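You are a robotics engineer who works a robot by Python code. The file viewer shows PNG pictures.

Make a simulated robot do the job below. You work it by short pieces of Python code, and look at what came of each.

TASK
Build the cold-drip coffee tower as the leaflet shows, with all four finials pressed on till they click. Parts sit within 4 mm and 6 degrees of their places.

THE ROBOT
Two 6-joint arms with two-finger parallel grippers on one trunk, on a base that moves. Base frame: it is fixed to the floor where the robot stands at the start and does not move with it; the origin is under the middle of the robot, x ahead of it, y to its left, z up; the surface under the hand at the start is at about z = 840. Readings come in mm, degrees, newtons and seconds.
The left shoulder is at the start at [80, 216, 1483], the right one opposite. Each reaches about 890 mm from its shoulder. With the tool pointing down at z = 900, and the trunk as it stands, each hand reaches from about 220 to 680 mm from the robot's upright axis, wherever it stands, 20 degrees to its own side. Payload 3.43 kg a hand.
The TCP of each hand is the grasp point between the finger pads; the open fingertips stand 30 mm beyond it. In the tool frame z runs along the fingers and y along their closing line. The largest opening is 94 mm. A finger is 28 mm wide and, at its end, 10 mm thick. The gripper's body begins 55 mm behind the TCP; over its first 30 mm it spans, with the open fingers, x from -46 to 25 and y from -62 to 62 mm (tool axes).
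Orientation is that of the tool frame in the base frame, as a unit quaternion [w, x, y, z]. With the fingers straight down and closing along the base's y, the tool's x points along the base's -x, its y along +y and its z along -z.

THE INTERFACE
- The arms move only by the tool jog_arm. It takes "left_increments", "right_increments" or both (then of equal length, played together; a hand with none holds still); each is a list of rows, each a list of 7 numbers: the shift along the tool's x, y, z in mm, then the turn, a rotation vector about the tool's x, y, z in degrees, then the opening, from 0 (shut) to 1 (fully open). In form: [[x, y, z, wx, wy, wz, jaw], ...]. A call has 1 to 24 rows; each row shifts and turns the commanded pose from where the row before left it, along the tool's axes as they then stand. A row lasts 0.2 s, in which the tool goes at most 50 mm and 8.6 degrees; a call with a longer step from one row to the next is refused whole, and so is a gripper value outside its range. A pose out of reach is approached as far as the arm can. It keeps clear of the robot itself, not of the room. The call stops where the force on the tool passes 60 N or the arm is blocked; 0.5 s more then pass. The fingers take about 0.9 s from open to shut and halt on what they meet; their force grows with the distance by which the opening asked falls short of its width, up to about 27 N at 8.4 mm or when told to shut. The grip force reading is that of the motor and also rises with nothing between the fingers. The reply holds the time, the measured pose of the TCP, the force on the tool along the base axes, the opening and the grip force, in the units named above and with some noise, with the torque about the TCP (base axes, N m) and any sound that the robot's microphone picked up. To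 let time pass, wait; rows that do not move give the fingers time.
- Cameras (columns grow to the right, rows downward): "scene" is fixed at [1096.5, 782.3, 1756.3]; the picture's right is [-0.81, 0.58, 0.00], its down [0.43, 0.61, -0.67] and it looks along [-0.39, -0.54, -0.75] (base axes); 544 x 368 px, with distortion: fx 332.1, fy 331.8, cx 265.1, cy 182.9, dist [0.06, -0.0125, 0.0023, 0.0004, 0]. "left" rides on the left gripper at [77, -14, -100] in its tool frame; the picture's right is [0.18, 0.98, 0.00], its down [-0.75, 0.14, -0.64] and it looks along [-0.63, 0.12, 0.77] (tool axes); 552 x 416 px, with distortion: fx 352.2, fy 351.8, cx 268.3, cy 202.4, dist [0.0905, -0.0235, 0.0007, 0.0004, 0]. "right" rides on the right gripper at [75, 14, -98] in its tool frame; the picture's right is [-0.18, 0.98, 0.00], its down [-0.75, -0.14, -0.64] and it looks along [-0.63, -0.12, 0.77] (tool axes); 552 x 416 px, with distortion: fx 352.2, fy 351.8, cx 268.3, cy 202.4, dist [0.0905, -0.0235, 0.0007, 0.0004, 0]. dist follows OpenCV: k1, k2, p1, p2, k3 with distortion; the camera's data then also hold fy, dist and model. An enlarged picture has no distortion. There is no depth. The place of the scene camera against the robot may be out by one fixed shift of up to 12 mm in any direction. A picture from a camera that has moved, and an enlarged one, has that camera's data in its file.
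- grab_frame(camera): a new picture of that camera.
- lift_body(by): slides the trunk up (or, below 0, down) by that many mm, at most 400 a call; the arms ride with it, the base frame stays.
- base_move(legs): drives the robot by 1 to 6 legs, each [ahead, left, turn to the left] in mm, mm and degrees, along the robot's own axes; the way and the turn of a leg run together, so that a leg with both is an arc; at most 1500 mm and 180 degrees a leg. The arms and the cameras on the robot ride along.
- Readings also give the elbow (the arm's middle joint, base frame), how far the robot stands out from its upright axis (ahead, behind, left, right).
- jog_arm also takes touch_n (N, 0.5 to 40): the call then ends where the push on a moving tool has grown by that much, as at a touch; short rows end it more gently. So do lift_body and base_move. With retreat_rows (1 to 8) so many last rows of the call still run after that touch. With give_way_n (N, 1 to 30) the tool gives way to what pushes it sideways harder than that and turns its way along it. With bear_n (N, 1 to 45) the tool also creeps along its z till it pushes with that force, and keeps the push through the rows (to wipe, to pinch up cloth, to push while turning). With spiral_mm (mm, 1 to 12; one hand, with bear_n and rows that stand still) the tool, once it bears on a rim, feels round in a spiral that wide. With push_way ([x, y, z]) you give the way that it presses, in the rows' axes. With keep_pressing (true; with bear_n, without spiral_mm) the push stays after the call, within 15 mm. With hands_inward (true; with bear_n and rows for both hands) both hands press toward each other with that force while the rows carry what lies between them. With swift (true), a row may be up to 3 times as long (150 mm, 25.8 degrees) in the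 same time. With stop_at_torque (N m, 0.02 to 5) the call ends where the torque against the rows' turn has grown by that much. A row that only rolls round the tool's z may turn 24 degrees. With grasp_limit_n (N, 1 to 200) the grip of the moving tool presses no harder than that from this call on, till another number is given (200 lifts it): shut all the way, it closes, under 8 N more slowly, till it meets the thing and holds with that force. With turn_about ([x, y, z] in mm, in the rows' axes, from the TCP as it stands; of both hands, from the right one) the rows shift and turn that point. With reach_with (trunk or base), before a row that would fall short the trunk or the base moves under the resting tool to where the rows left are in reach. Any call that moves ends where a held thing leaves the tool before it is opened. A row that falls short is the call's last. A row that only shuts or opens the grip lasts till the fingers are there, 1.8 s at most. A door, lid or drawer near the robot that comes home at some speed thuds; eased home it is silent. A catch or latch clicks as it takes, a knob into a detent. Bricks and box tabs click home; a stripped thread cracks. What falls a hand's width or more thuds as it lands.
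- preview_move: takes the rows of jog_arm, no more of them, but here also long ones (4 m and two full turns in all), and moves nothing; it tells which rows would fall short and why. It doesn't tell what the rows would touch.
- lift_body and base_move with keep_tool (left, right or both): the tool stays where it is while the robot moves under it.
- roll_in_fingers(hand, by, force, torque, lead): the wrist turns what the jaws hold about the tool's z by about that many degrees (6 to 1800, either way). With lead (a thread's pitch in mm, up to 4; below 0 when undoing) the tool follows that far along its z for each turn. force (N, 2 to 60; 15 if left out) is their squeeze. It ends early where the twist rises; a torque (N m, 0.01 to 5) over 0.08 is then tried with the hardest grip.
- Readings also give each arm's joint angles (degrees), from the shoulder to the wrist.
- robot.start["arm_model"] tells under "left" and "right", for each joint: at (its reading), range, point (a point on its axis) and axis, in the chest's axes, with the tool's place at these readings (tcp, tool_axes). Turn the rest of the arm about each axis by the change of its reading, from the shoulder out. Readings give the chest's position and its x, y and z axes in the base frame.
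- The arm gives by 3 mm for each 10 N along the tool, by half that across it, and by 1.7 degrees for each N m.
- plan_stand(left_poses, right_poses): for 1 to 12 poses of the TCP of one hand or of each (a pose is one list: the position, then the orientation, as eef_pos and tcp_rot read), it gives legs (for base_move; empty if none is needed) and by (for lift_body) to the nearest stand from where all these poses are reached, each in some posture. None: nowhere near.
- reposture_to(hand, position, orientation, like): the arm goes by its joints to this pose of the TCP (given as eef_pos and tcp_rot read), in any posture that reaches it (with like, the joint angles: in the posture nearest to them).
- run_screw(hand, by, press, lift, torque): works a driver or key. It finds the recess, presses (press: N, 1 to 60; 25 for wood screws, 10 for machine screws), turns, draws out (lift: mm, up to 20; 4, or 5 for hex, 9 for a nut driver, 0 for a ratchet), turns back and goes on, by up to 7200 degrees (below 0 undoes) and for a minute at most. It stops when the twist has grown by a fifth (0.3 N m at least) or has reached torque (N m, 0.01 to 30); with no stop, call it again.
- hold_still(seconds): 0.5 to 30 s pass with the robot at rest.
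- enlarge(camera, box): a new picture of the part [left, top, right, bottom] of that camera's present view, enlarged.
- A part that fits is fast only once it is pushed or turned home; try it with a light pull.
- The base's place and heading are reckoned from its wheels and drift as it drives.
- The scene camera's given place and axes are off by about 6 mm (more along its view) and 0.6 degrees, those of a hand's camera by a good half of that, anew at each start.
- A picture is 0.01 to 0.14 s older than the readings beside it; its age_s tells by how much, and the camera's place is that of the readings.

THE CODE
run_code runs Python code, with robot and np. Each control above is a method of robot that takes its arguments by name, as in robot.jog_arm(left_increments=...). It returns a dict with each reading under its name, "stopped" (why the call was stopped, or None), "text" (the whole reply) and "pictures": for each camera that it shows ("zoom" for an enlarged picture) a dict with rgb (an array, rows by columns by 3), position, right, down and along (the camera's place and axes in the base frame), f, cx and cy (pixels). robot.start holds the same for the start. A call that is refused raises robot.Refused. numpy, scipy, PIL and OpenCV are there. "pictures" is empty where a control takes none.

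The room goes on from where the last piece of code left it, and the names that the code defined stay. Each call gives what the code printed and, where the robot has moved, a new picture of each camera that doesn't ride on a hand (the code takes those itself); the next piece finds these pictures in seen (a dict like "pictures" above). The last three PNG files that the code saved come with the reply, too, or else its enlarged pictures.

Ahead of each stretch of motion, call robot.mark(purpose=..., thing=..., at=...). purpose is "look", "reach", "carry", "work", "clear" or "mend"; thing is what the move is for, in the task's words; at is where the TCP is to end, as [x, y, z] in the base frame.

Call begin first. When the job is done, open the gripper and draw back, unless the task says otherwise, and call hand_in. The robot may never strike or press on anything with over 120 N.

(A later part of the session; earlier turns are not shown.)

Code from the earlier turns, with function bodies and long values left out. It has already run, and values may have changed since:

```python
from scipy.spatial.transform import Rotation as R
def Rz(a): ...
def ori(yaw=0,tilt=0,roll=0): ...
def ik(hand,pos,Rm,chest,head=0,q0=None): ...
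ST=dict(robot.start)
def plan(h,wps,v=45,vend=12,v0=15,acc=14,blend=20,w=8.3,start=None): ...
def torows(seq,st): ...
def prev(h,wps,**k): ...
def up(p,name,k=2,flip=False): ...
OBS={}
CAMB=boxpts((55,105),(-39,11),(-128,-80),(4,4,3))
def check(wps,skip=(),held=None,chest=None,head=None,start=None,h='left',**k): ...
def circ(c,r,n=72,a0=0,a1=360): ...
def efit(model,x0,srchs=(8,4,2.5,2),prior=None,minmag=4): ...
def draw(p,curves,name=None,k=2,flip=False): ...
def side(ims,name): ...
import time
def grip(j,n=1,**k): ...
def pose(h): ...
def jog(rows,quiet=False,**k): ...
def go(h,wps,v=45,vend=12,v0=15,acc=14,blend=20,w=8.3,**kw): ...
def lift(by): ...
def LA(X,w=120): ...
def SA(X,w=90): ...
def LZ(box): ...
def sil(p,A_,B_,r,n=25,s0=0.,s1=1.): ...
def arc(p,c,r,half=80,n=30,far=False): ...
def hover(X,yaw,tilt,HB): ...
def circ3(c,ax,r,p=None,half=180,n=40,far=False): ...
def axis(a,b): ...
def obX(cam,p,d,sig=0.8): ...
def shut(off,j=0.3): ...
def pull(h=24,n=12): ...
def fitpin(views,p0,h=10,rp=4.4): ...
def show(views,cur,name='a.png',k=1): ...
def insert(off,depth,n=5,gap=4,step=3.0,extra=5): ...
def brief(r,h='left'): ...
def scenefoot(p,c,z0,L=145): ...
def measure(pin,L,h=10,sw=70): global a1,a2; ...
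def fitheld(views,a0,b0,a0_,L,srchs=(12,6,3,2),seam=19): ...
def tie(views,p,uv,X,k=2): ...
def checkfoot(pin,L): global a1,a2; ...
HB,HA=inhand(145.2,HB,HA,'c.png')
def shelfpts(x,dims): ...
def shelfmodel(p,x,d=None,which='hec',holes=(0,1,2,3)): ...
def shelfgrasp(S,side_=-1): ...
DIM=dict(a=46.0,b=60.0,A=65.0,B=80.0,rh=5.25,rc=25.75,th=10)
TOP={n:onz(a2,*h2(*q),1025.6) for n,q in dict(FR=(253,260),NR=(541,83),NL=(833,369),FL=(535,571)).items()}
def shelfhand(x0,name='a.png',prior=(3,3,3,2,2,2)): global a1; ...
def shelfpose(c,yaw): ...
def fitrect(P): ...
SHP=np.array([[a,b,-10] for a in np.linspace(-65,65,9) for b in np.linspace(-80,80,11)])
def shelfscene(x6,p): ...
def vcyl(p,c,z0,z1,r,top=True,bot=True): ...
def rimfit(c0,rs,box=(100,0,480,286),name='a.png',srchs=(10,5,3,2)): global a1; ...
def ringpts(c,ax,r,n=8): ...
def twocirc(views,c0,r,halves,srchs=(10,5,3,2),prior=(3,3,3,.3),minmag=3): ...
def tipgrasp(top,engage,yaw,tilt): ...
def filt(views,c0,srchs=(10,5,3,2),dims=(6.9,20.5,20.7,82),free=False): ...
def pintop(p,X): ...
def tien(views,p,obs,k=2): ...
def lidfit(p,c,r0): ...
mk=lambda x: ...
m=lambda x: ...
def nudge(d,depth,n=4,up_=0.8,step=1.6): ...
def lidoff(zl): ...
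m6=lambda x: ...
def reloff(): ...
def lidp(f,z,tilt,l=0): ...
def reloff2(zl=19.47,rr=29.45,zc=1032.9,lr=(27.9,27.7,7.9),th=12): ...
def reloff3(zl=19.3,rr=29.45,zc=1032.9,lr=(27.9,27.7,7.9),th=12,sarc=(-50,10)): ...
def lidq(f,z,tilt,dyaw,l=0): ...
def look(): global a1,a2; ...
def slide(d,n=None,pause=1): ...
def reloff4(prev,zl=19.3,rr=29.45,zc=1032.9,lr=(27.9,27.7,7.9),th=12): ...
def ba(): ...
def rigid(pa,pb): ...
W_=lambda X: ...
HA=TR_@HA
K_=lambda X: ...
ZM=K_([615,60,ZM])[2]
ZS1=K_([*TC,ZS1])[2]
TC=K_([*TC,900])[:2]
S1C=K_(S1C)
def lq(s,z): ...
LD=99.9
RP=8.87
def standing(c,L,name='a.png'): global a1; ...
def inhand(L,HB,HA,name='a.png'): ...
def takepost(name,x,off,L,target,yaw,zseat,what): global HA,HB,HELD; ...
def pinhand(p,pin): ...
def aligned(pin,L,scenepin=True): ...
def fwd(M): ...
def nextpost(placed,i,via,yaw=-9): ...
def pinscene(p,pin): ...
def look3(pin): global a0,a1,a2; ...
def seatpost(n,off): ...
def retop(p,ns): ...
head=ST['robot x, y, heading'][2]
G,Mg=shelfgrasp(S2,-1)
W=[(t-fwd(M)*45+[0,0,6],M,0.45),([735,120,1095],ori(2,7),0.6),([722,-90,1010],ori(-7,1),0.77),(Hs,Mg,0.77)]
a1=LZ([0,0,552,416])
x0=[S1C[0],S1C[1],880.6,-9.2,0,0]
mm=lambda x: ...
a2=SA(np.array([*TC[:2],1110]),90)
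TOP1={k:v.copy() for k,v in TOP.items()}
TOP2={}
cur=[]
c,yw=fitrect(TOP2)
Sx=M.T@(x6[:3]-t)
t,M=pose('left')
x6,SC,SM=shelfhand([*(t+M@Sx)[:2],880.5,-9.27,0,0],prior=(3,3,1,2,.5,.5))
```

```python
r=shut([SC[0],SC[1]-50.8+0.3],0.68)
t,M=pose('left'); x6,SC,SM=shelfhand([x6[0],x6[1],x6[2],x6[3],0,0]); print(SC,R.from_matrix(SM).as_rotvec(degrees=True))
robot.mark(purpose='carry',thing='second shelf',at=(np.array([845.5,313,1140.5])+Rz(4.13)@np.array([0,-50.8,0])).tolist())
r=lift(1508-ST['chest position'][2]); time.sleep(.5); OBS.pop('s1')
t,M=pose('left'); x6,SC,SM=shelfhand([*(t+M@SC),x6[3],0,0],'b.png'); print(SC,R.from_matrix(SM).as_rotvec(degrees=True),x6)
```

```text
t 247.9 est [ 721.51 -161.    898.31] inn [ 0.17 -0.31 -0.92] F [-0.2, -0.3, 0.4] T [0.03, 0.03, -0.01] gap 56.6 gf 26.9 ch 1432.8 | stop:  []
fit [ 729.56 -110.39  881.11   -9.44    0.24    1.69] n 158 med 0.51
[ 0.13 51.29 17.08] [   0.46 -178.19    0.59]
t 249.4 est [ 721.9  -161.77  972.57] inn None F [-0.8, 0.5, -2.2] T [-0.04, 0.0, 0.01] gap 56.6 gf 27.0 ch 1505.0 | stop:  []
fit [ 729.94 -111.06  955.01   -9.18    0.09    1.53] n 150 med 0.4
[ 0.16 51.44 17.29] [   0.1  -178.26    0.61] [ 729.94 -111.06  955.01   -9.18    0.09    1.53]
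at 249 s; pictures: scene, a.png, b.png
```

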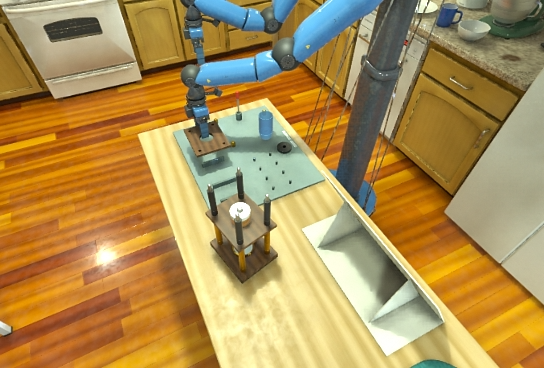

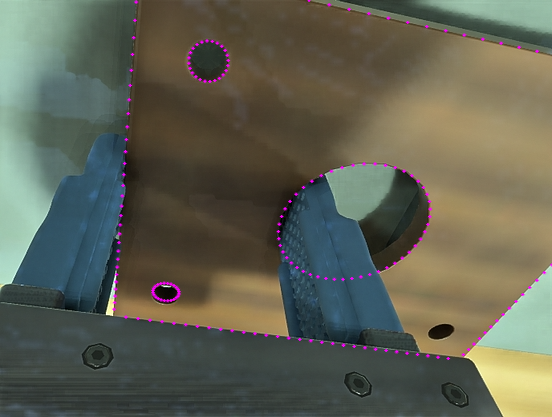

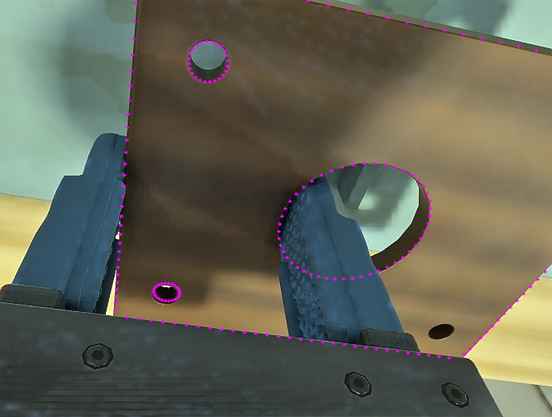

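```python
a1=LZ([100,0,552,340]); a2=SA(x6[:3],60); t,M=pose('left')
def sm2(p,x):
    f,Ms=shelfpts(x,DIM); d=DIM
    o=[(p,f(circ([s[0]*46.1,s[1]*60.1,0],5.25,32))) for s in [(1,-1),(-1,-1),(1,1)]]
    o+=[(p,f(circ([0,0,0],d['rc'],40,0,165)))]
    o+=[(p,f(np.linspace([-60,-80.1,0],[-22,-80.1,0],20))),(p,f(np.linspace([25,-80.1,0],[60,-80.1,0],12))),(p,f(np.linspace([-65,0,0],[-65,70,0],24))),(p,f(np.linspace([0,80.1,0],[60,80.1,0],24)))]
    return o
xx=efit(lambda x:sm2(a1,x),x6,srchs=(4,2,2),prior=(3,3,3,2,2,2))
print(M.T@(xx[:3]-t),R.from_matrix(M.T@shelfpts(xx,DIM)[1]).as_rotvec(degrees=True))
mm=lambda x:shelfmodel(a2,x,dict(DIM,a=46.15,b=60.2,A=65.0,B=80.2),holes=(0,1,2,3))
xs=efit(lambda x:mm(np.r_[x[0],x[1],xx[2],x[2:]]),[xx[0],xx[1],xx[3],0,0],srchs=(6,3,2)); print(xs)
draw(a1,[X for p,X in sm2(a1,xx)],'a.png',k=2); draw(a2,[X for p,X in mm(np.r_[xs[:2],xx[2],xs[2:]])],'b.png',k=2)
```

```text
fit [ 730.52 -111.19  955.1    -9.43   -0.14    0.45] n 190 med 0.19
[-0.43 51.4  17.21] [   0.5  -179.34    0.25]
fit [ 730.39 -110.08   -9.38    0.14   -0.2 ] n 242 med 0.19
[ 730.39 -110.08   -9.38    0.14   -0.2 ]
at 249 s; pictures: a.png, b.png
```

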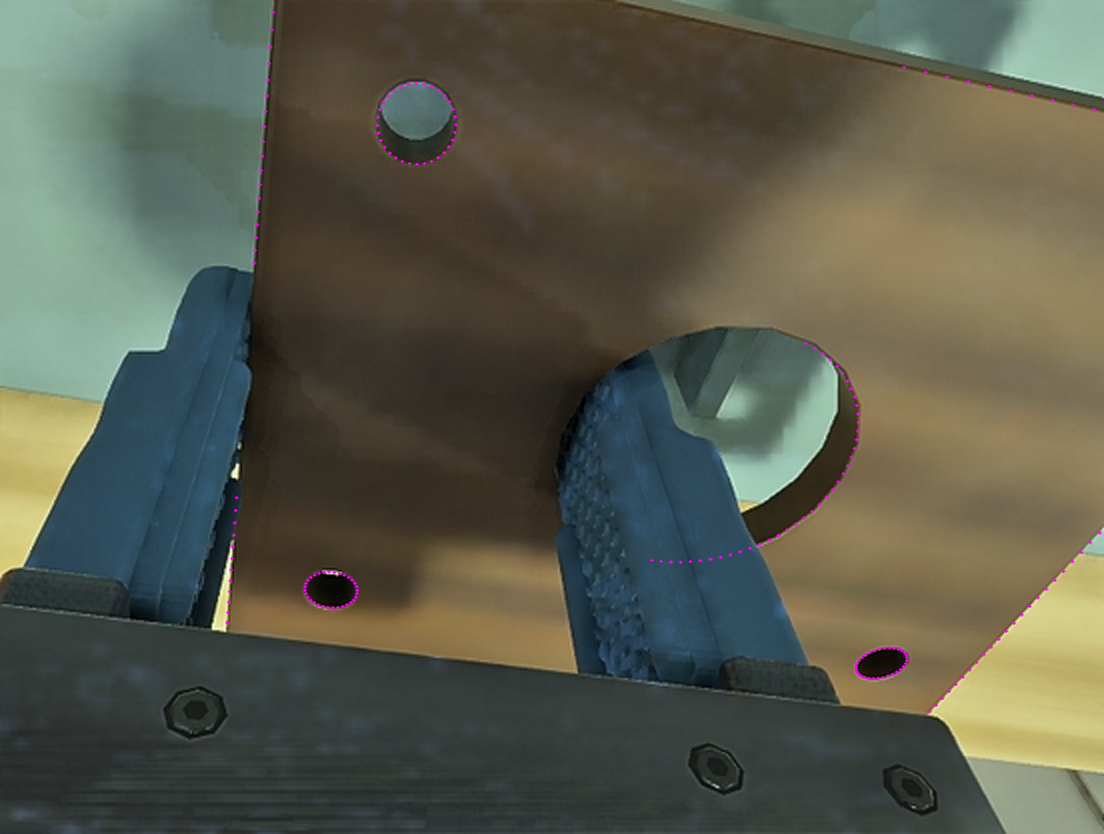

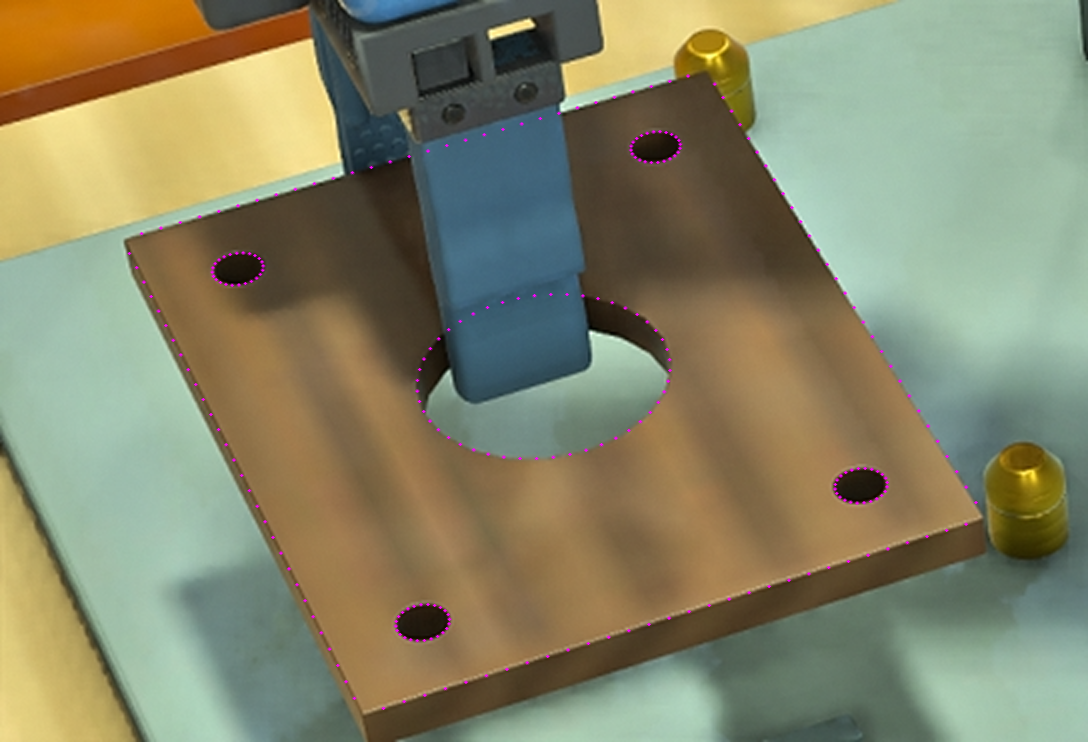

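```python
t,M=pose('left'); SC=M.T@(xx[:3]-t); SM=M.T@Rz(-9.4)
C2,Y2=fitrect(TOP2)
H,Mh=shelfpose([C2[0],C2[1],1136.2+13+10],Y2); print(H)
HELD=(SHP@SM.T+SC,0)
W=[([775,-95,1050],Rz(3)@M),([850,30,1160],Rz(8)@M),([858,120,1177],Rz(11)@M),(H,Mh)]
check(W,held=HELD,blend=35); prev('left',W,blend=35)
```

```text
[ 848.98  261.79 1176.68]
rows 15 ikerr 0.0 {'arm': (133, 'NRd', 13), 'body': (95, 'FRd', 14), 'cam': (120, 'NRd', 14), 'fing': (28, 'NRd', 13), 'held': (10, 'NRd', 9)} J4 45.0 66.0 J6min -114.0 qend [  28.05   47.74    0.     65.76    0.34 -113.32   -3.91]
every row is in reach
at 249 s; pictures: scene
```

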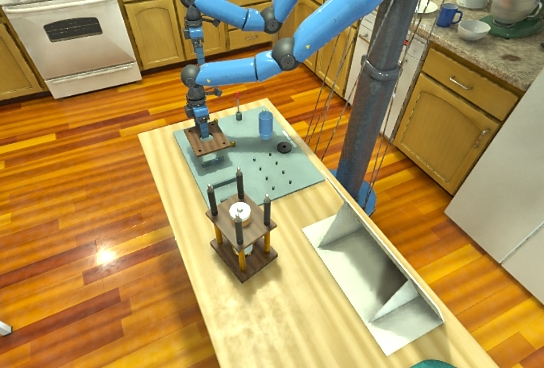

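```python
W=[([778,-95,1055],Rz(3)@M),([855,25,1168],Rz(8)@M),([866,115,1184],Rz(11)@M),([858,200,1182],Rz(13)@M),(H,Mh)]
check(W,held=HELD,blend=35)
seq,st=plan('left',W,blend=35,vend=7); pv=robot.preview_move(left_increments=torows(seq,st))['text']; print(pv)
if 'every row' in pv:
    r=go('left',W,blend=35,vend=7); time.sleep(.8)
    t,M=pose('left'); a1=LZ([100,0,552,340]); a2=SA(np.array([*C2[:2],1140]),75)
    up(a1,'a.png'); up(a2,'b.png')
```

```text
rows 15 ikerr 0.0 {'arm': (133, 'NRd', 14), 'body': (95, 'FRd', 14), 'cam': (120, 'NRd', 14), 'fing': (28, 'NRd', 14), 'held': (12, 'FLd', 14)} J4 45.0 66.0 J6min -114.0 qend [  28.05   47.74    0.     65.76    0.34 -113.32   -3.91]
every row is in reach
t 252.7 est [ 847.91  261.86 1177.73] inn [-1.51  0.1   1.49] F [0.2, 0.4, -1.8] T [-0.06, -0.01, -0.03] gap 56.6 gf 26.5 ch 1505.1 | stop:  []
at 253 s; pictures: scene, a.png, b.png
```

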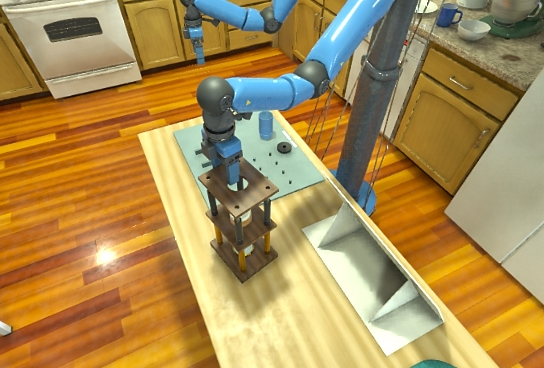

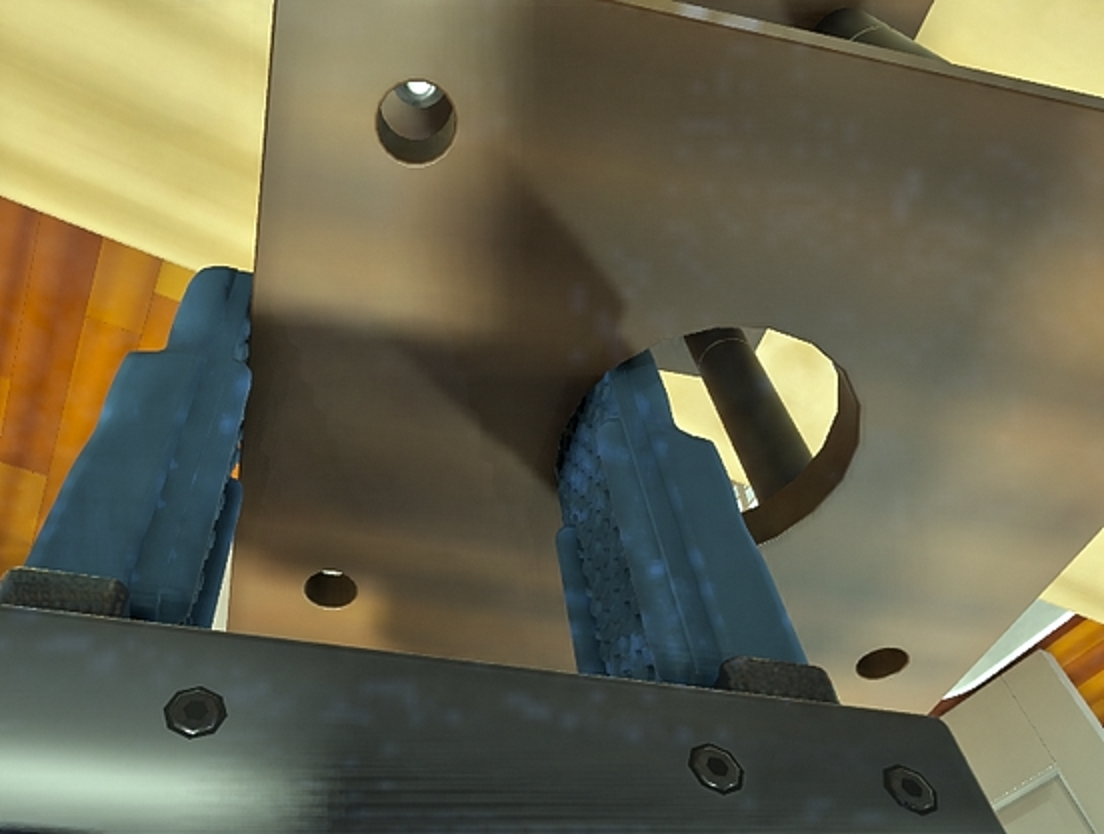

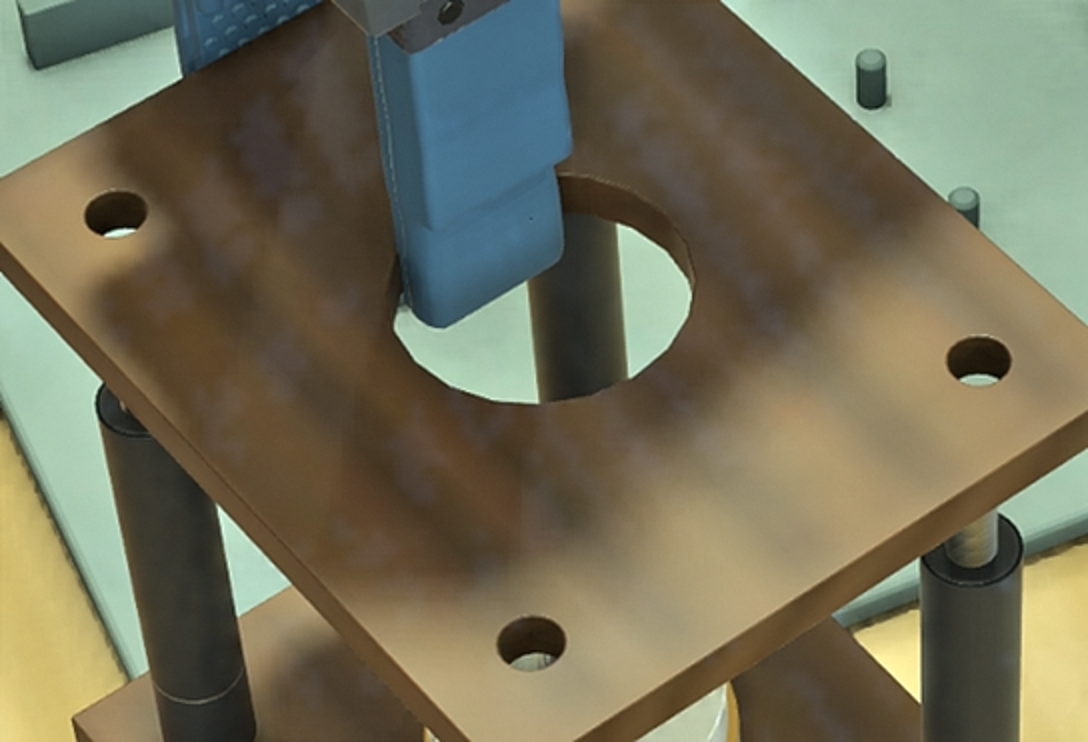

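```python
t,M=pose('left'); Ms=M@SM; e=R.from_matrix(Ms).as_euler('zyx',degrees=True); c0=t+M@SC; print(c0,e)
a2=SA(np.array([*C2[:2],1155]),95)
mm=lambda x:shelfmodel(a2,x,dict(DIM,a=46.1,b=60.1,A=65.0,B=80.1),holes=(0,2,3))
xs=efit(mm,[*c0,e[0],0,0],srchs=(6,3,2)); 
xs2=efit(lambda x:mm(np.r_[x[0],x[1],c0[2],x[2:]]),[c0[0],c0[1],e[0],0,0],srchs=(6,3,2))
print('target',C2,Y2)
draw(a2,[X for p,X in mm(xs)],'b.png',k=2)
ah=LA(t+M@SC+Ms@np.array([-46,-60,0]),70); 
xh=efit(lambda x:sm2(a1,x),[*c0,e[0],0,0],srchs=(4,2,2),prior=(3,3,3,2,2,2)); print('in hand',M.T@(xh[:3]-t)-SC)
draw(ah,[X for p,X in sm2(ah,xh)]+[circ(TOP2['NR'],2.1,24),circ(TOP2['NR']-[0,0,2.3],4.42,40)],'a.png',k=2)
```

```text
[ 844.39  313.13 1160.47] [4.12 0.23 0.23]
fit [ 843.62  311.19 1159.64    4.13    0.39    0.06] n 223 med 0.19
fit [843.97 311.86   4.11   0.51  -0.03] n 223 med 0.22
target [ 845.52  312.99 1136.25] 4.128458472700088
fit [ 844.06  313.09 1160.8     4.07    0.      0.74] n 193 med 0.18
in hand [ 0.33 -0.01 -0.33]
at 253 s; pictures: b.png, a.png
```

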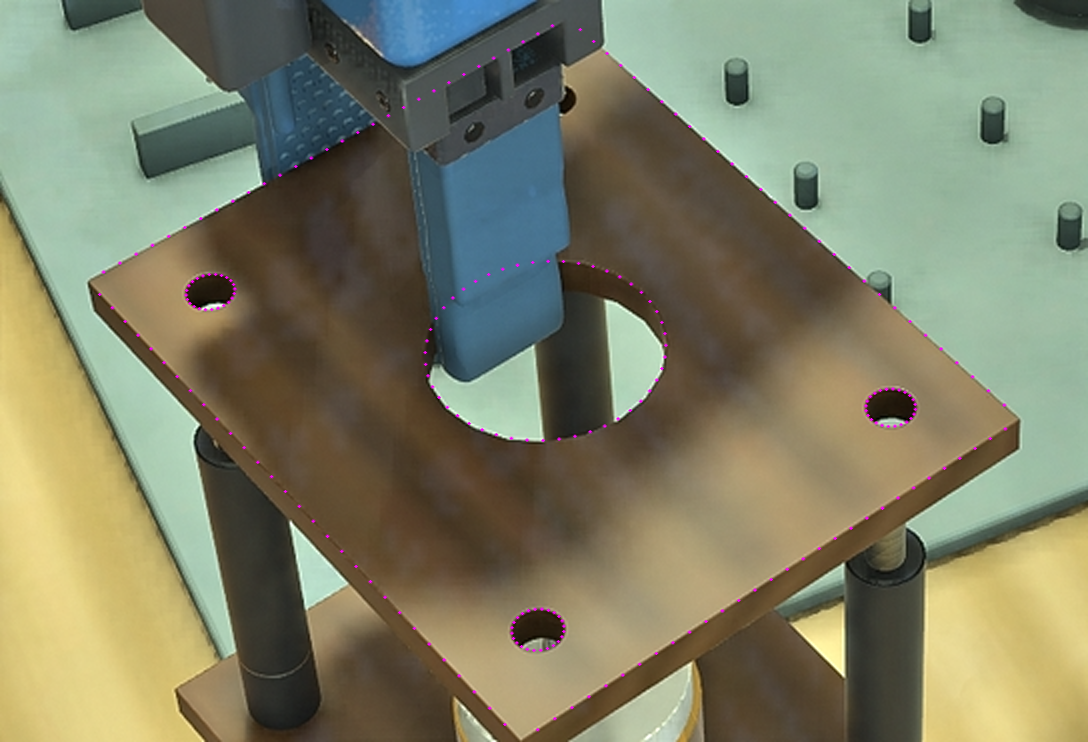

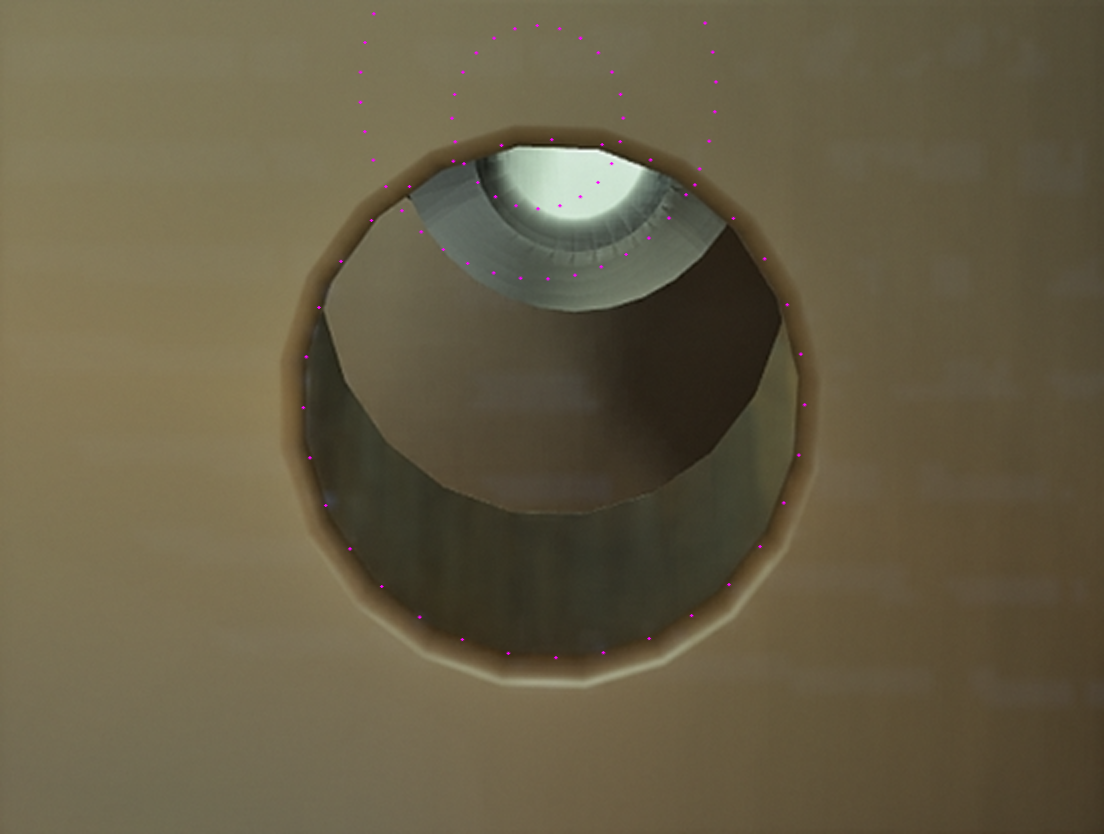

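```python
r=insert([1.5,1.1,-13.8],22.6,n=5,extra=5); time.sleep(.3)
t,M=pose('left'); a1=LZ([100,0,552,340]); a2=SA(np.array([*C2[:2],1110]),95); side([a1['rgb'],a2['rgb']],'a.png'); up(a2,'b.png')
```

```text
t 256.5 est [ 850.09  263.16 1141.04] inn None F [-1.3, -0.3, -0.8] T [-0.03, 0.0, -0.02] gap 56.6 gf 26.3 ch 1505.0 | stop: stopped in row 15 (left hand): the force on the tool changed by as much as was asked []
past the top by 22.9 of 22.6
at 257 s; pictures: scene, a.png, b.png
```

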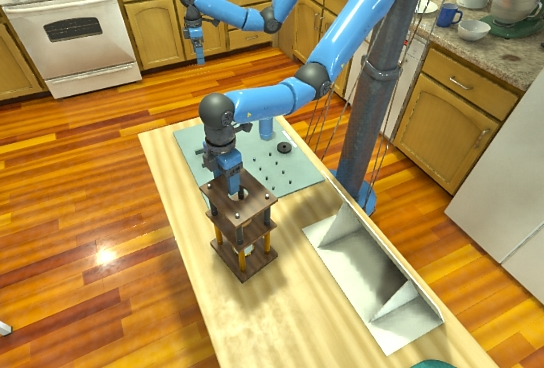

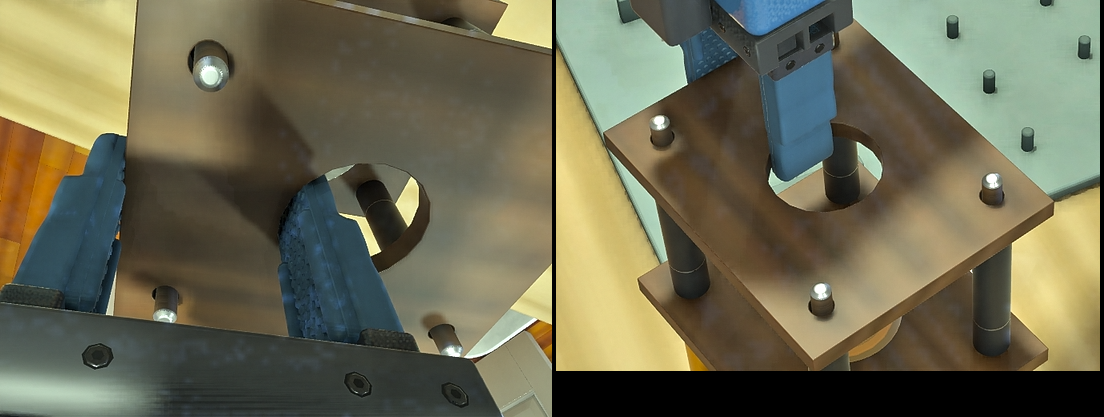

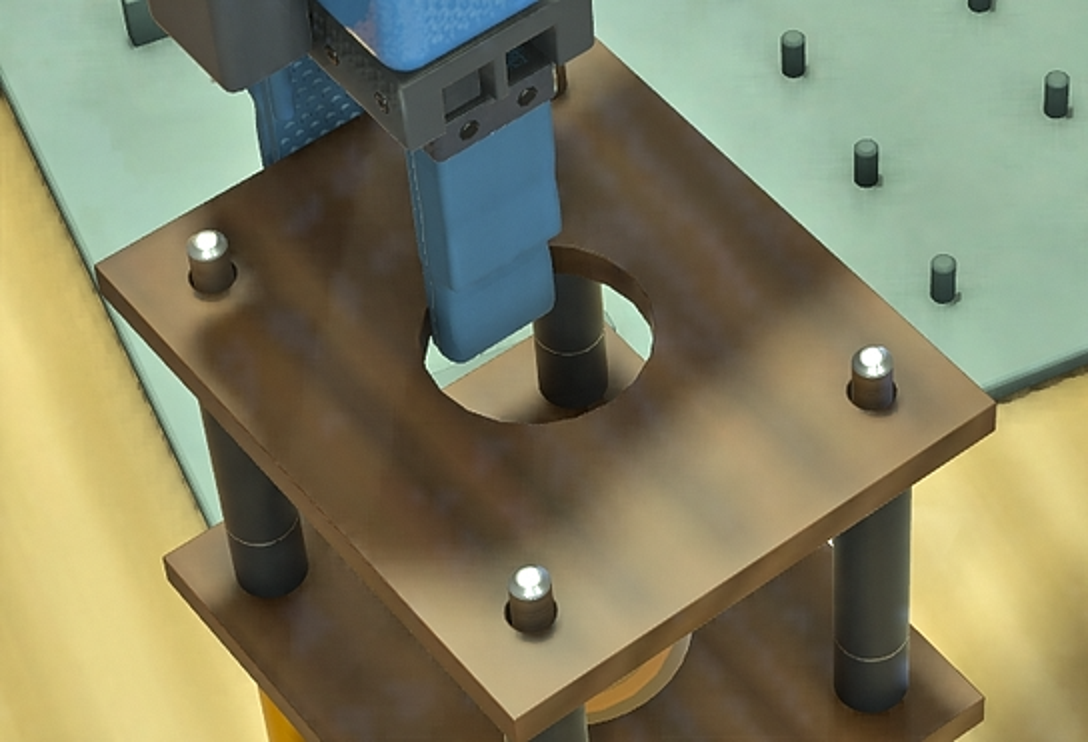

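```python
ZS2=ZS1+LD+10
ims=[]
for n in ['f0','f1','f2','f3']:
    p=SA(np.array([*OBS[n][:2],861]),20); c=OBS[n][:2]
    ims.append(draw(p,[circ([*c,ZM],9,24),circ([*c,ZM+22.5],4.5,16)],k=1)[:,130:410])
side(ims,'a.png')
sh=np.array([255,176.]); q0=np.array(ST['left_joint angles']); chest=ST['chest position']
for n in TOP2:
    c=TOP2[n]; yw=np.degrees(np.arctan2(*(c[:2]-sh)[::-1]))
    for tl in (6,8,10):
        G,Mg=tipgrasp([c[0],c[1],1136.2+12+22.5],18,yw,tl); q,e_,P=ik('left',G,Mg,chest,head,q0); print(n,round(yw),tl,G,round(e_,1),q[[3,5]])
for n in ['f0','f1','f2','f3']:
    c=OBS[n]; yw=np.degrees(np.arctan2(*(c[:2]-sh)[::-1]))
    for tl in (6,8,10):
        G,Mg=tipgrasp([c[0],c[1],871.7],18,yw,tl); q,e_,P=ik('left',G,Mg,chest,head,q0); print(n,round(yw),tl,G,round(e_,1),q[[3,5]])
```

```text
FR 7 6 [ 893.85  256.06 1182.54] 0.0 [  57.15 -103.69]
FR 7 8 [ 893.13  255.97 1182.41] 0.0 [  60.35 -103.19]
FR 7 10 [ 892.43  255.88 1182.24] 0.0 [  63.33 -102.54]
NR 8 6 [ 801.36  248.91 1182.54] 13.7 [  88.15 -115.  ]
NR 8 8 [ 800.64  248.81 1182.41] 8.9 [  90.09 -115.  ]
NR 8 10 [ 799.94  248.72 1182.24] 4.1 [  91.89 -115.  ]
NL 20 6 [ 793.65  368.17 1182.54] 3.1 [  81.93 -115.  ]
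NL 20 8 [ 792.97  367.93 1182.41] 0.0 [  84.1  -114.69]
NL 20 10 [ 792.3   367.69 1182.24] 0.0 [  86.18 -113.52]
FL 18 6 [ 885.2   374.9  1182.54] 0.0 [ 48.93 -99.57]
FL 18 8 [ 884.51  374.68 1182.41] 0.0 [ 52.77 -99.41]
FL 18 10 [ 883.83  374.47 1182.24] 0.0 [ 56.24 -99.03]
f0 -39 6 [ 616.7  -115.4   883.54] 0.0 [ 67.16 -76.5 ]
f0 -39 8 [ 616.14 -114.95  883.41] 0.0 [ 68.95 -74.89]
f0 -39 10 [ 615.59 -114.51  883.24] 0.0 [ 70.59 -73.18]
f1 -45 6 [ 642.46 -206.42  883.54] 0.0 [ 37.21 -65.13]
f1 -45 8 [ 641.95 -205.92  883.41] 0.0 [ 41.18 -64.76]
f1 -45 10 [ 641.44 -205.42  883.24] 0.0 [ 44.51 -64.03]
f2 -53 6 [ 599.51 -284.53  883.54] 6.8 [ 12.46 -52.15]
f2 -53 8 [ 599.08 -283.95  883.41] 2.3 [ 12.46 -50.61]
f2 -53 10 [ 598.65 -283.38  883.24] 0.0 [ 22.41 -53.88]
f3 -71 6 [ 390.91 -214.26  883.54] 0.0 [ 79.19 -79.52]
f3 -71 8 [ 390.67 -213.58  883.41] 0.0 [ 80.58 -77.63]
f3 -71 10 [ 390.44 -212.91  883.24] 0.0 [ 81.85 -75.66]
at 257 s; pictures: a.png
```

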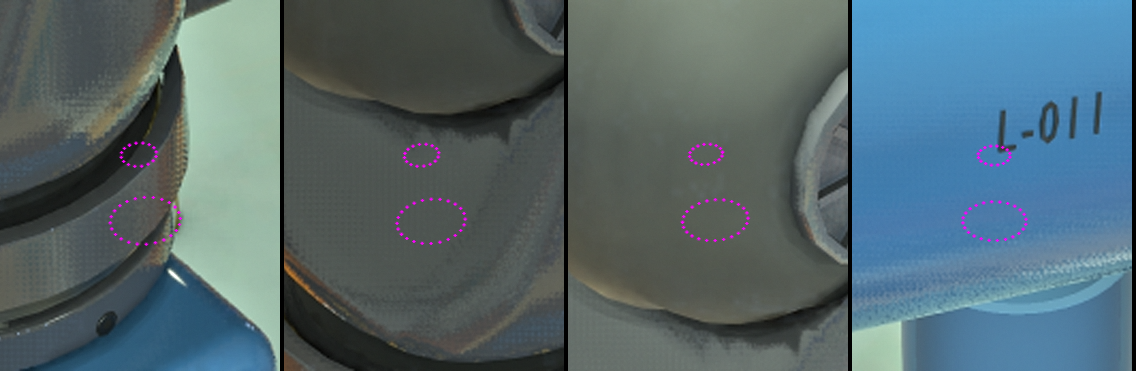

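```python
OBS['sh2']=np.array([C2[0],C2[1],103,1113,1124.])
for n in TOP2: OBS[n+'d']=np.array([*TOP2[n][:2],5,1013,1137.])
t,M=pose('left'); G,Mg=tipgrasp([*OBS['f0'][:2],871.7],18,-36,8)
robot.mark(purpose='clear',thing='second shelf',at=(t+[0,0,32]).tolist())
r=grip(0.77); t,M=pose('left')
W=[(t+[0,0,34],M,0.77),([845,200,1172],ori(2,3),0.7),([760,60,1075],ori(-14,7),0.55),(G+[12,12,60],Mg,0.45),(G+[0,0,8],Mg,0.45)]
check(W,skip=('f0','sh2'),blend=14)
seq,st=plan('left',W,blend=14,vend=8); print([np.round(s[0]) for s in seq[:6]]); print(robot.preview_move(left_increments=torows(seq,st))['text'])
```

```text
t 257.1 est [ 849.92  262.16 1140.82] inn [-0.33 -1.99 -0.43] F [0.9, 0.0, 0.9] T [-0.02, -0.01, -0.05] gap 72.6 gf 0.0 ch 1505.1 | stop:  ['left_mean force: [-0.37, 0.05, -0.24]']
rows 16 ikerr 0.0 {'arm': (71, 'res', 15), 'body': (46, 'res', 15), 'cam': (-5, 'res', 15), 'fing': (25, 'NRd', 3)} J4 63.0 89.0 J6min -113.0 qend [-19.4   13.65   0.    70.8   -0.42 -76.47   3.07]
[array([ 850.,  262., 1155.]), array([ 849.,  248., 1174.]), array([ 845.,  207., 1172.]), array([ 828.,  172., 1153.]), array([ 809.,  140., 1131.]), array([ 789.,  109., 1109.])]
every row is in reach
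at 257 s; pictures: scene
```

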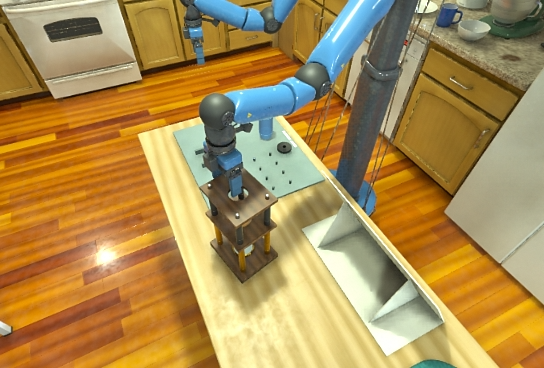

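```python
print(CAMB.min(0),CAMB.max(0))
for yw in (-50,-60,-70):
    G,Mg=tipgrasp([*OBS['f0'][:2],871.7],18,yw,8)
    W=[(t+[0,0,35],M,0.77),([845,200,1174],ori(0,3),0.7),([760,60,1075],ori(yw*0.45,7),0.55),(G+[12,12,60],Mg,0.45),(G+[0,0,8],Mg,0.45)]
    check(W+[(G,Mg,0.2)],skip=('f0','sh2'),blend=9)
seq,st=plan('left',W,blend=9,vend=8,v0=12,acc=8); print([np.round(s[0]) for s in seq[:6]])
```

```text
[  55.  -39. -128.] [105.  11. -80.]
rows 16 ikerr 0.0 {'arm': (69, 'res', 15), 'body': (33, 'res', 15), 'cam': (20, 'res', 15), 'fing': (26, 'NRd', 3)} J4 63.0 89.0 J6min -113.0 qend [-18.4   14.07   0.    68.74   1.72 -75.   -12.34]
rows 16 ikerr 0.0 {'arm': (71, 'res', 15), 'body': (30, 'res', 15), 'cam': (39, 'res', 15), 'fing': (27, 'NRd', 3)} J4 63.0 89.0 J6min -113.0 qend [-17.71  14.36   0.    68.35   3.19 -75.34 -23.3 ]
rows 16 ikerr 0.0 {'arm': (74, 'res', 15), 'body': (34, 'res', 15), 'cam': (54, 'res', 15), 'fing': (27, 'NRd', 3)} J4 63.0 88.0 J6min -113.0 qend [-17.07  14.82   0.    67.7    4.53 -75.87 -34.19]
[array([ 850.,  262., 1152.]), array([ 850.,  261., 1171.]), array([ 848.,  237., 1175.]), array([ 845.,  203., 1174.]), array([ 828.,  171., 1154.]), array([ 809.,  140., 1132.])]
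at 257 s; pictures: none, as the robot has not moved
```

```python
G,Mg=tipgrasp([*OBS['f0'][:2],871.7],18,-56,8)
W=[(t+[0,0,35],M,0.77),([845,200,1174],ori(0,3),0.7),([760,60,1075],ori(-25,7),0.55),(G+[14,12,60],Mg,0.45),(G+[0,0,8],Mg,0.45)]
robot.mark(purpose='reach',thing='finial',at=G.tolist())
r=go('left',W,blend=9,vend=8,v0=13,acc=9); time.sleep(.6)
a1=LA(np.array([*OBS['f0'][:2],861]),110); c=OBS['f0'][:2]
draw(a1,[circ([*c,ZM],9,24),circ([*c,ZM+22.5],4.5,16)],'a.png',k=2)
a2=SA(np.array([*C2[:2],1110]),95); up(a2,'b.png')
```

```text
t 261.3 est [ 618.06 -114.64  891.12] inn [ 2.1  -0.6  -0.43] F [0.1, 0.7, 0.1] T [-0.02, 0.0, -0.01] gap 42.3 gf 0.1 ch 1505.1 | stop:  []
at 261 s; pictures: scene, a.png, b.png
```

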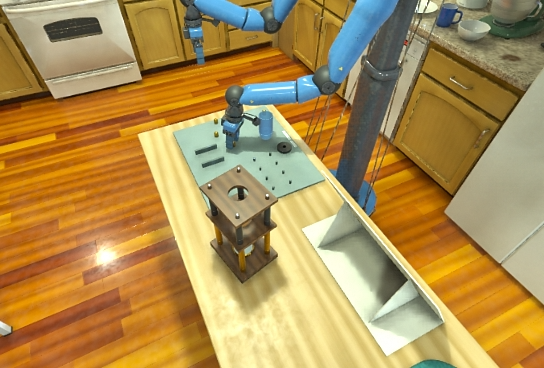

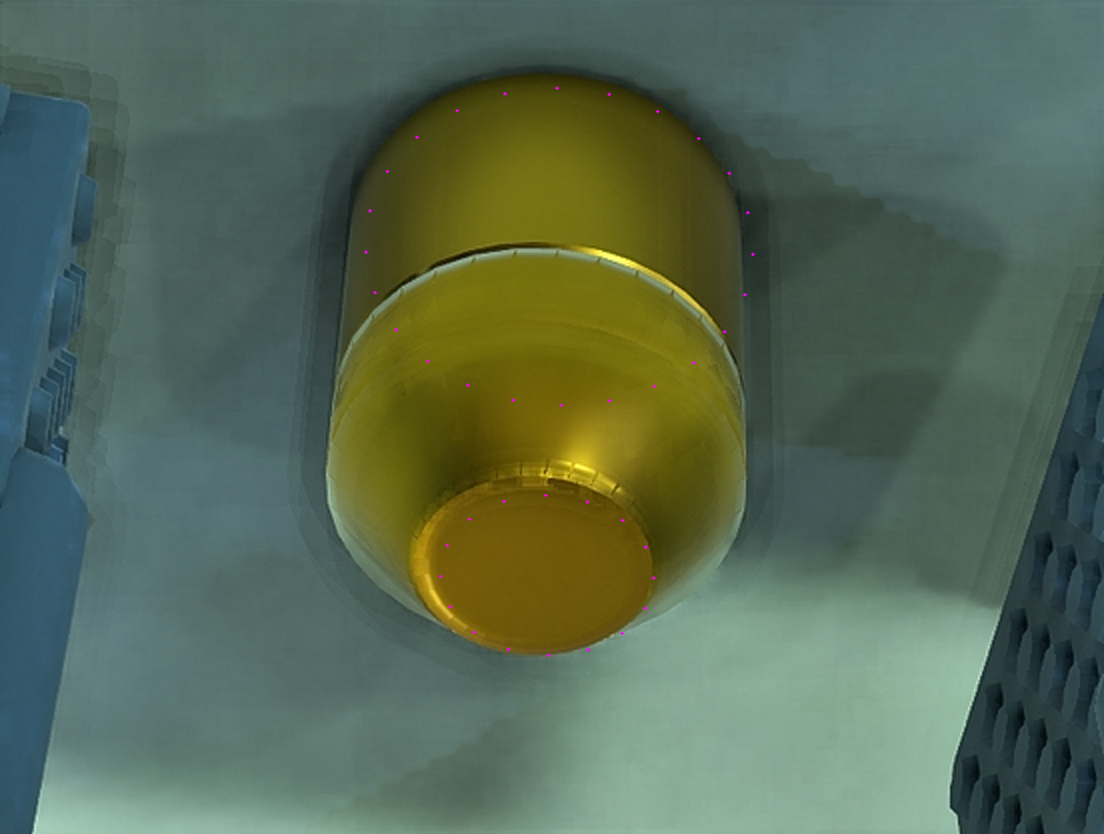

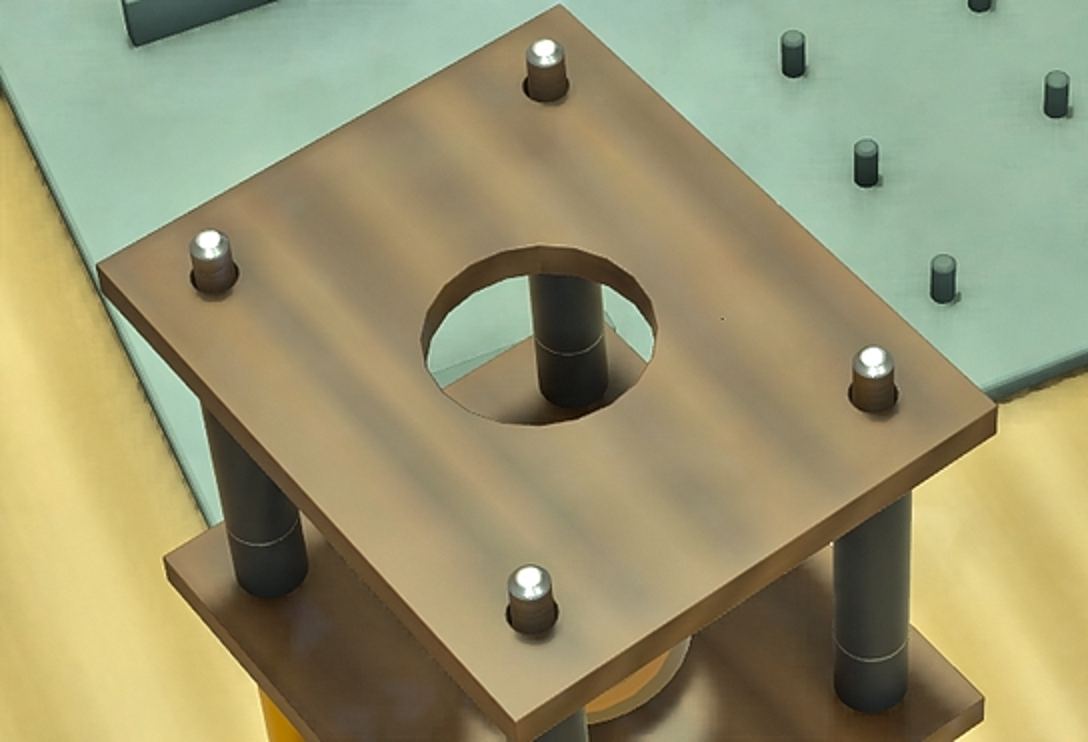

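```python
t,M=pose('left')
def finm(p,b,ax,d):
    Rf,h1,h2,Hf,rt=d; b=np.array(b,float)
    return sil(p,b,b+ax*h2,Rf,14,0.1,0.95)+[circ3(b,ax,Rf-0.15,p,70),circ3(b+ax*h1,ax,Rf-0.15,p,70),circ3(b+ax*Hf,ax,rt,p,180)]
Z=np.array([0,0,1.])
xf=efit(lambda x:finm(a1,[x[0],x[1],ZM],Z,x[2:]),[c[0]-0.5,c[1]-0.5,9.1,12.3,16,22.5,4.9],srchs=(14,8,4,3),prior=[3,3,.5,2,.3,1,.5],minmag=2.5)
draw(a1,[X for p,X in finm(a1,[xf[0],xf[1],ZM],Z,xf[2:])],'a.png',k=2)
mm=lambda x:shelfmodel(a2,x,dict(DIM,a=46.1,b=60.1,A=65.0,B=80.1),which='ec')
xs=efit(mm,[*C2[:2],ZS2,Y2,0,0],srchs=(6,3,2)); xs=efit(lambda x:mm(np.r_[x[:2],ZS2,x[2:]]),[*C2[:2],Y2,0,0],srchs=(6,3,2)); SH2=xs
TOPold=TOP; TOP=TOP2
def pinscene2(p,pin):
    m=lambda x:sil(p,[*x,pin[2]-9],[*x,pin[2]-2.6],4.42,10)+[arc(p,[*x,pin[2]-2.3],4.42,80,20,far=True),arc(p,[*x,pin[2]-2.3],4.42,80,20)]
    x=efit(m,pin[:2],srchs=(5,3,2),minmag=2.5); return np.r_[x,pin[2]],m(x)
ims=[]
for n in TOP:
    TOP[n][2]=1136.2; p=SA(TOP[n],30); q,cc=pinscene2(p,TOP[n]); print(n,q-TOP[n]); ims.append(draw(p,[X for _,X in cc],k=1)[:,140:400])
side(ims,'b.png')
```

```text
fit [ 617.68 -116.14    9.06   12.8    16.     22.96    5.  ] n 154 med 0.29
fit [ 845.06  311.56 1122.1     4.09    0.09   -0.09] n 168 med 0.04
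fit [845.58 312.54   4.09   0.23  -0.26] n 168 med 0.15
fit [895.78 256.45] n 57 med 0.49
FR [-0.18 -0.38  0.  ]
fit [803.4  249.57] n 58 med 0.45
NR [-0.06 -0.12  0.  ]
fit [795.32 369.27] n 58 med 0.49
NL [-0.23 -0.11  0.  ]
fit [887.08 375.9 ] n 53 med 0.46
FL [-0.05 -0.13  0.  ]
at 261 s; pictures: a.png, b.png
```

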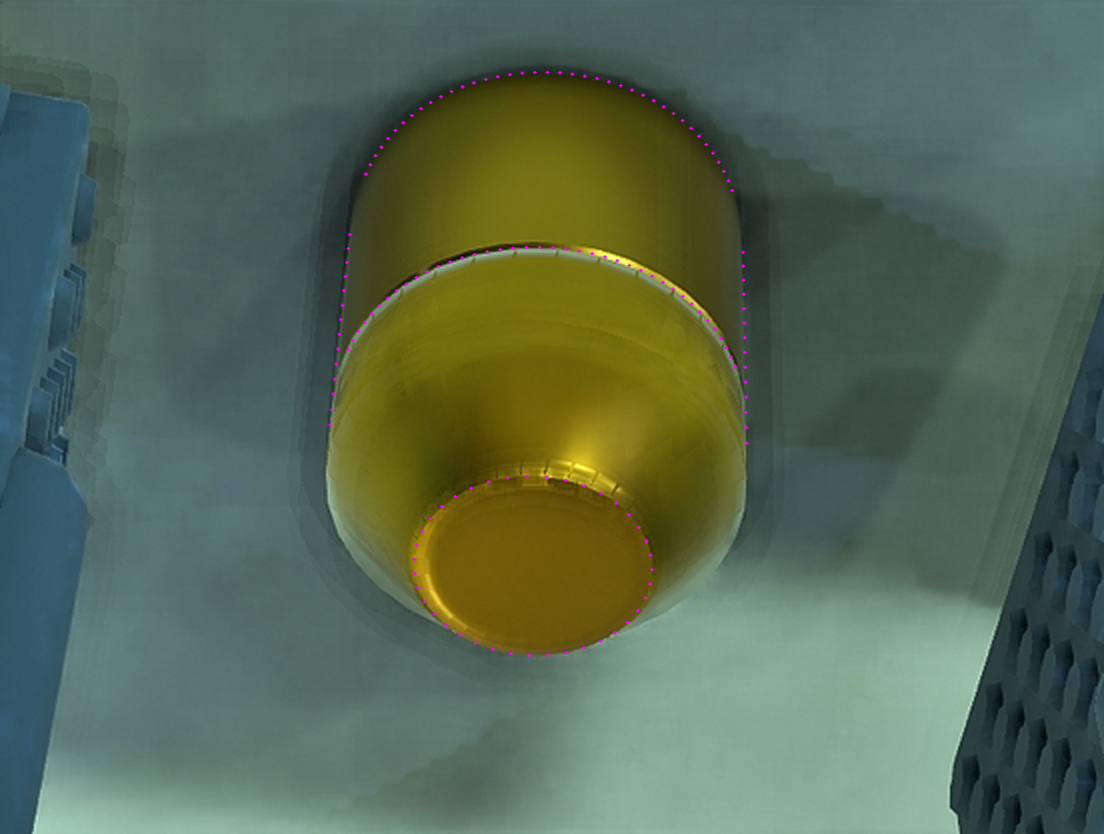

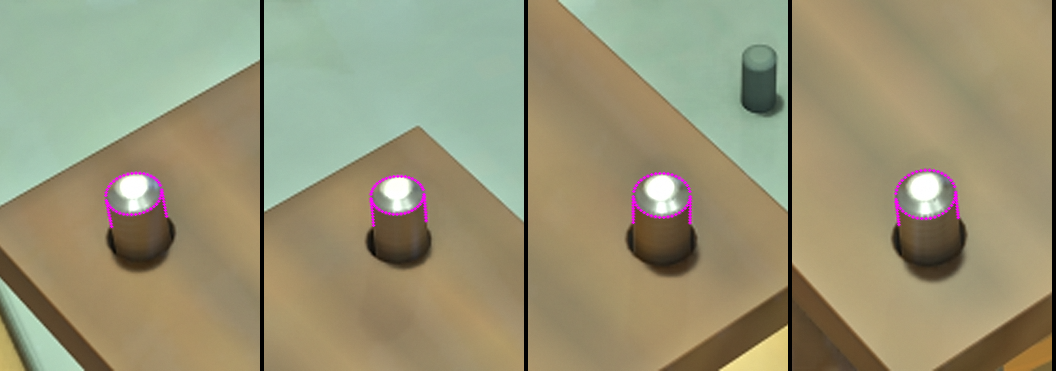

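```python
FD=np.array([9.03,12.8,16,22.9,5.0])
def fingrasp(b,M,tip=4.5):
    cs=-M[2,2]; return np.array(b)+[0,0,tip+6]-M@np.array([0,-0.3,30-6/cs])
def fininhand(HB,HA,name='c.png'):
    t,M=pose('left'); a=LA(t+M@HB+[0,0,11],110); ax=M@HA
    def mp(x):
        b=x[:3]; A_=axis(*x[3:5]); Rf,h1,h2,Hf,rt=FD
        return [circ3(b,A_,Rf-0.15,a,60),circ3(b+A_*h1,A_,Rf-0.15,a,60),circ3(b+A_*Hf,A_,rt,a,180)]
    x0=[*(t+M@HB),np.degrees(np.arctan2(ax[0],ax[2])),np.degrees(np.arctan2(ax[1],ax[2]))]
    x=efit(mp,x0,srchs=(16,8,4,3),prior=[1,1,.7,2,2],minmag=2.5); draw(a,[X for p,X in mp(x)],name,k=1)
    hb,ha=M.T@(x[:3]-t),M.T@axis(*x[3:5]); print('HB',hb,'change',hb-HB,'axis',x[3:5]); return hb,ha
def takefin(name,b,pin,yaw,tilt,trunk=0):
    global HB,HA,HELD
    t,M=pose('left'); d=M.T@(fingrasp(b,M)-t); print('d',M@d)
    jog([list(d*.45)+[0,0,0,0.4],list(d*.4)+[0,0,0,0.34],list(d*.15)+[0,0,0,0.3],[0,0,0,0,0,0,0.]])
    t,M=pose('left'); HB=M.T@(np.array(b)-t); HA=M.T@Z; HB,HA=fininhand(HB,HA,'b.png')
    robot.mark(purpose='carry',thing='finial',at=(hover([*TOP[pin][:2],ZS2],yaw,tilt,HB)[0]).tolist())
    r=lift(trunk) if trunk else pull(20,n=6)
    assert not r['stopped']; OBS.pop(name); time.sleep(.3); HB,HA=fininhand(HB,HA,'c.png')
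    HELD=(np.array([HB+HA*9,HB+HA*14]),9)
takefin('f0',[xf[0],xf[1],ZM],'FL',18,8)
```

```text
d [-2.07  1.4  -7.77]
t 262.5 est [ 615.86 -113.32  883.04] inn [-0.34 -0.18 -0.76] F [0.0, -0.7, 0.1] T [-0.01, 0.0, -0.01] gap 16.9 gf 27.6 ch 1505.1 | stop:  []
fit [ 618.17 -116.68  848.96   -0.03    0.16] n 124 med 0.3
HB [ 0.69 -0.1  34.32] change [-0.69  0.1   0.28] axis [-0.03  0.16]
t 264.1 est [ 616.32 -113.28  903.09] inn [1.49 0.13 0.16] F [-0.4, 0.5, -1.0] T [0.01, 0.01, 0.0] gap 16.9 gf 27.0 ch 1505.1 | stop:  []
fit [ 618.63 -116.59  869.01   -0.04    0.04] n 122 med 0.17
HB [ 0.72 -0.09 34.31] change [ 0.03  0.01 -0.  ] axis [-0.04  0.04]
at 264 s; pictures: scene, b.png, c.png
```

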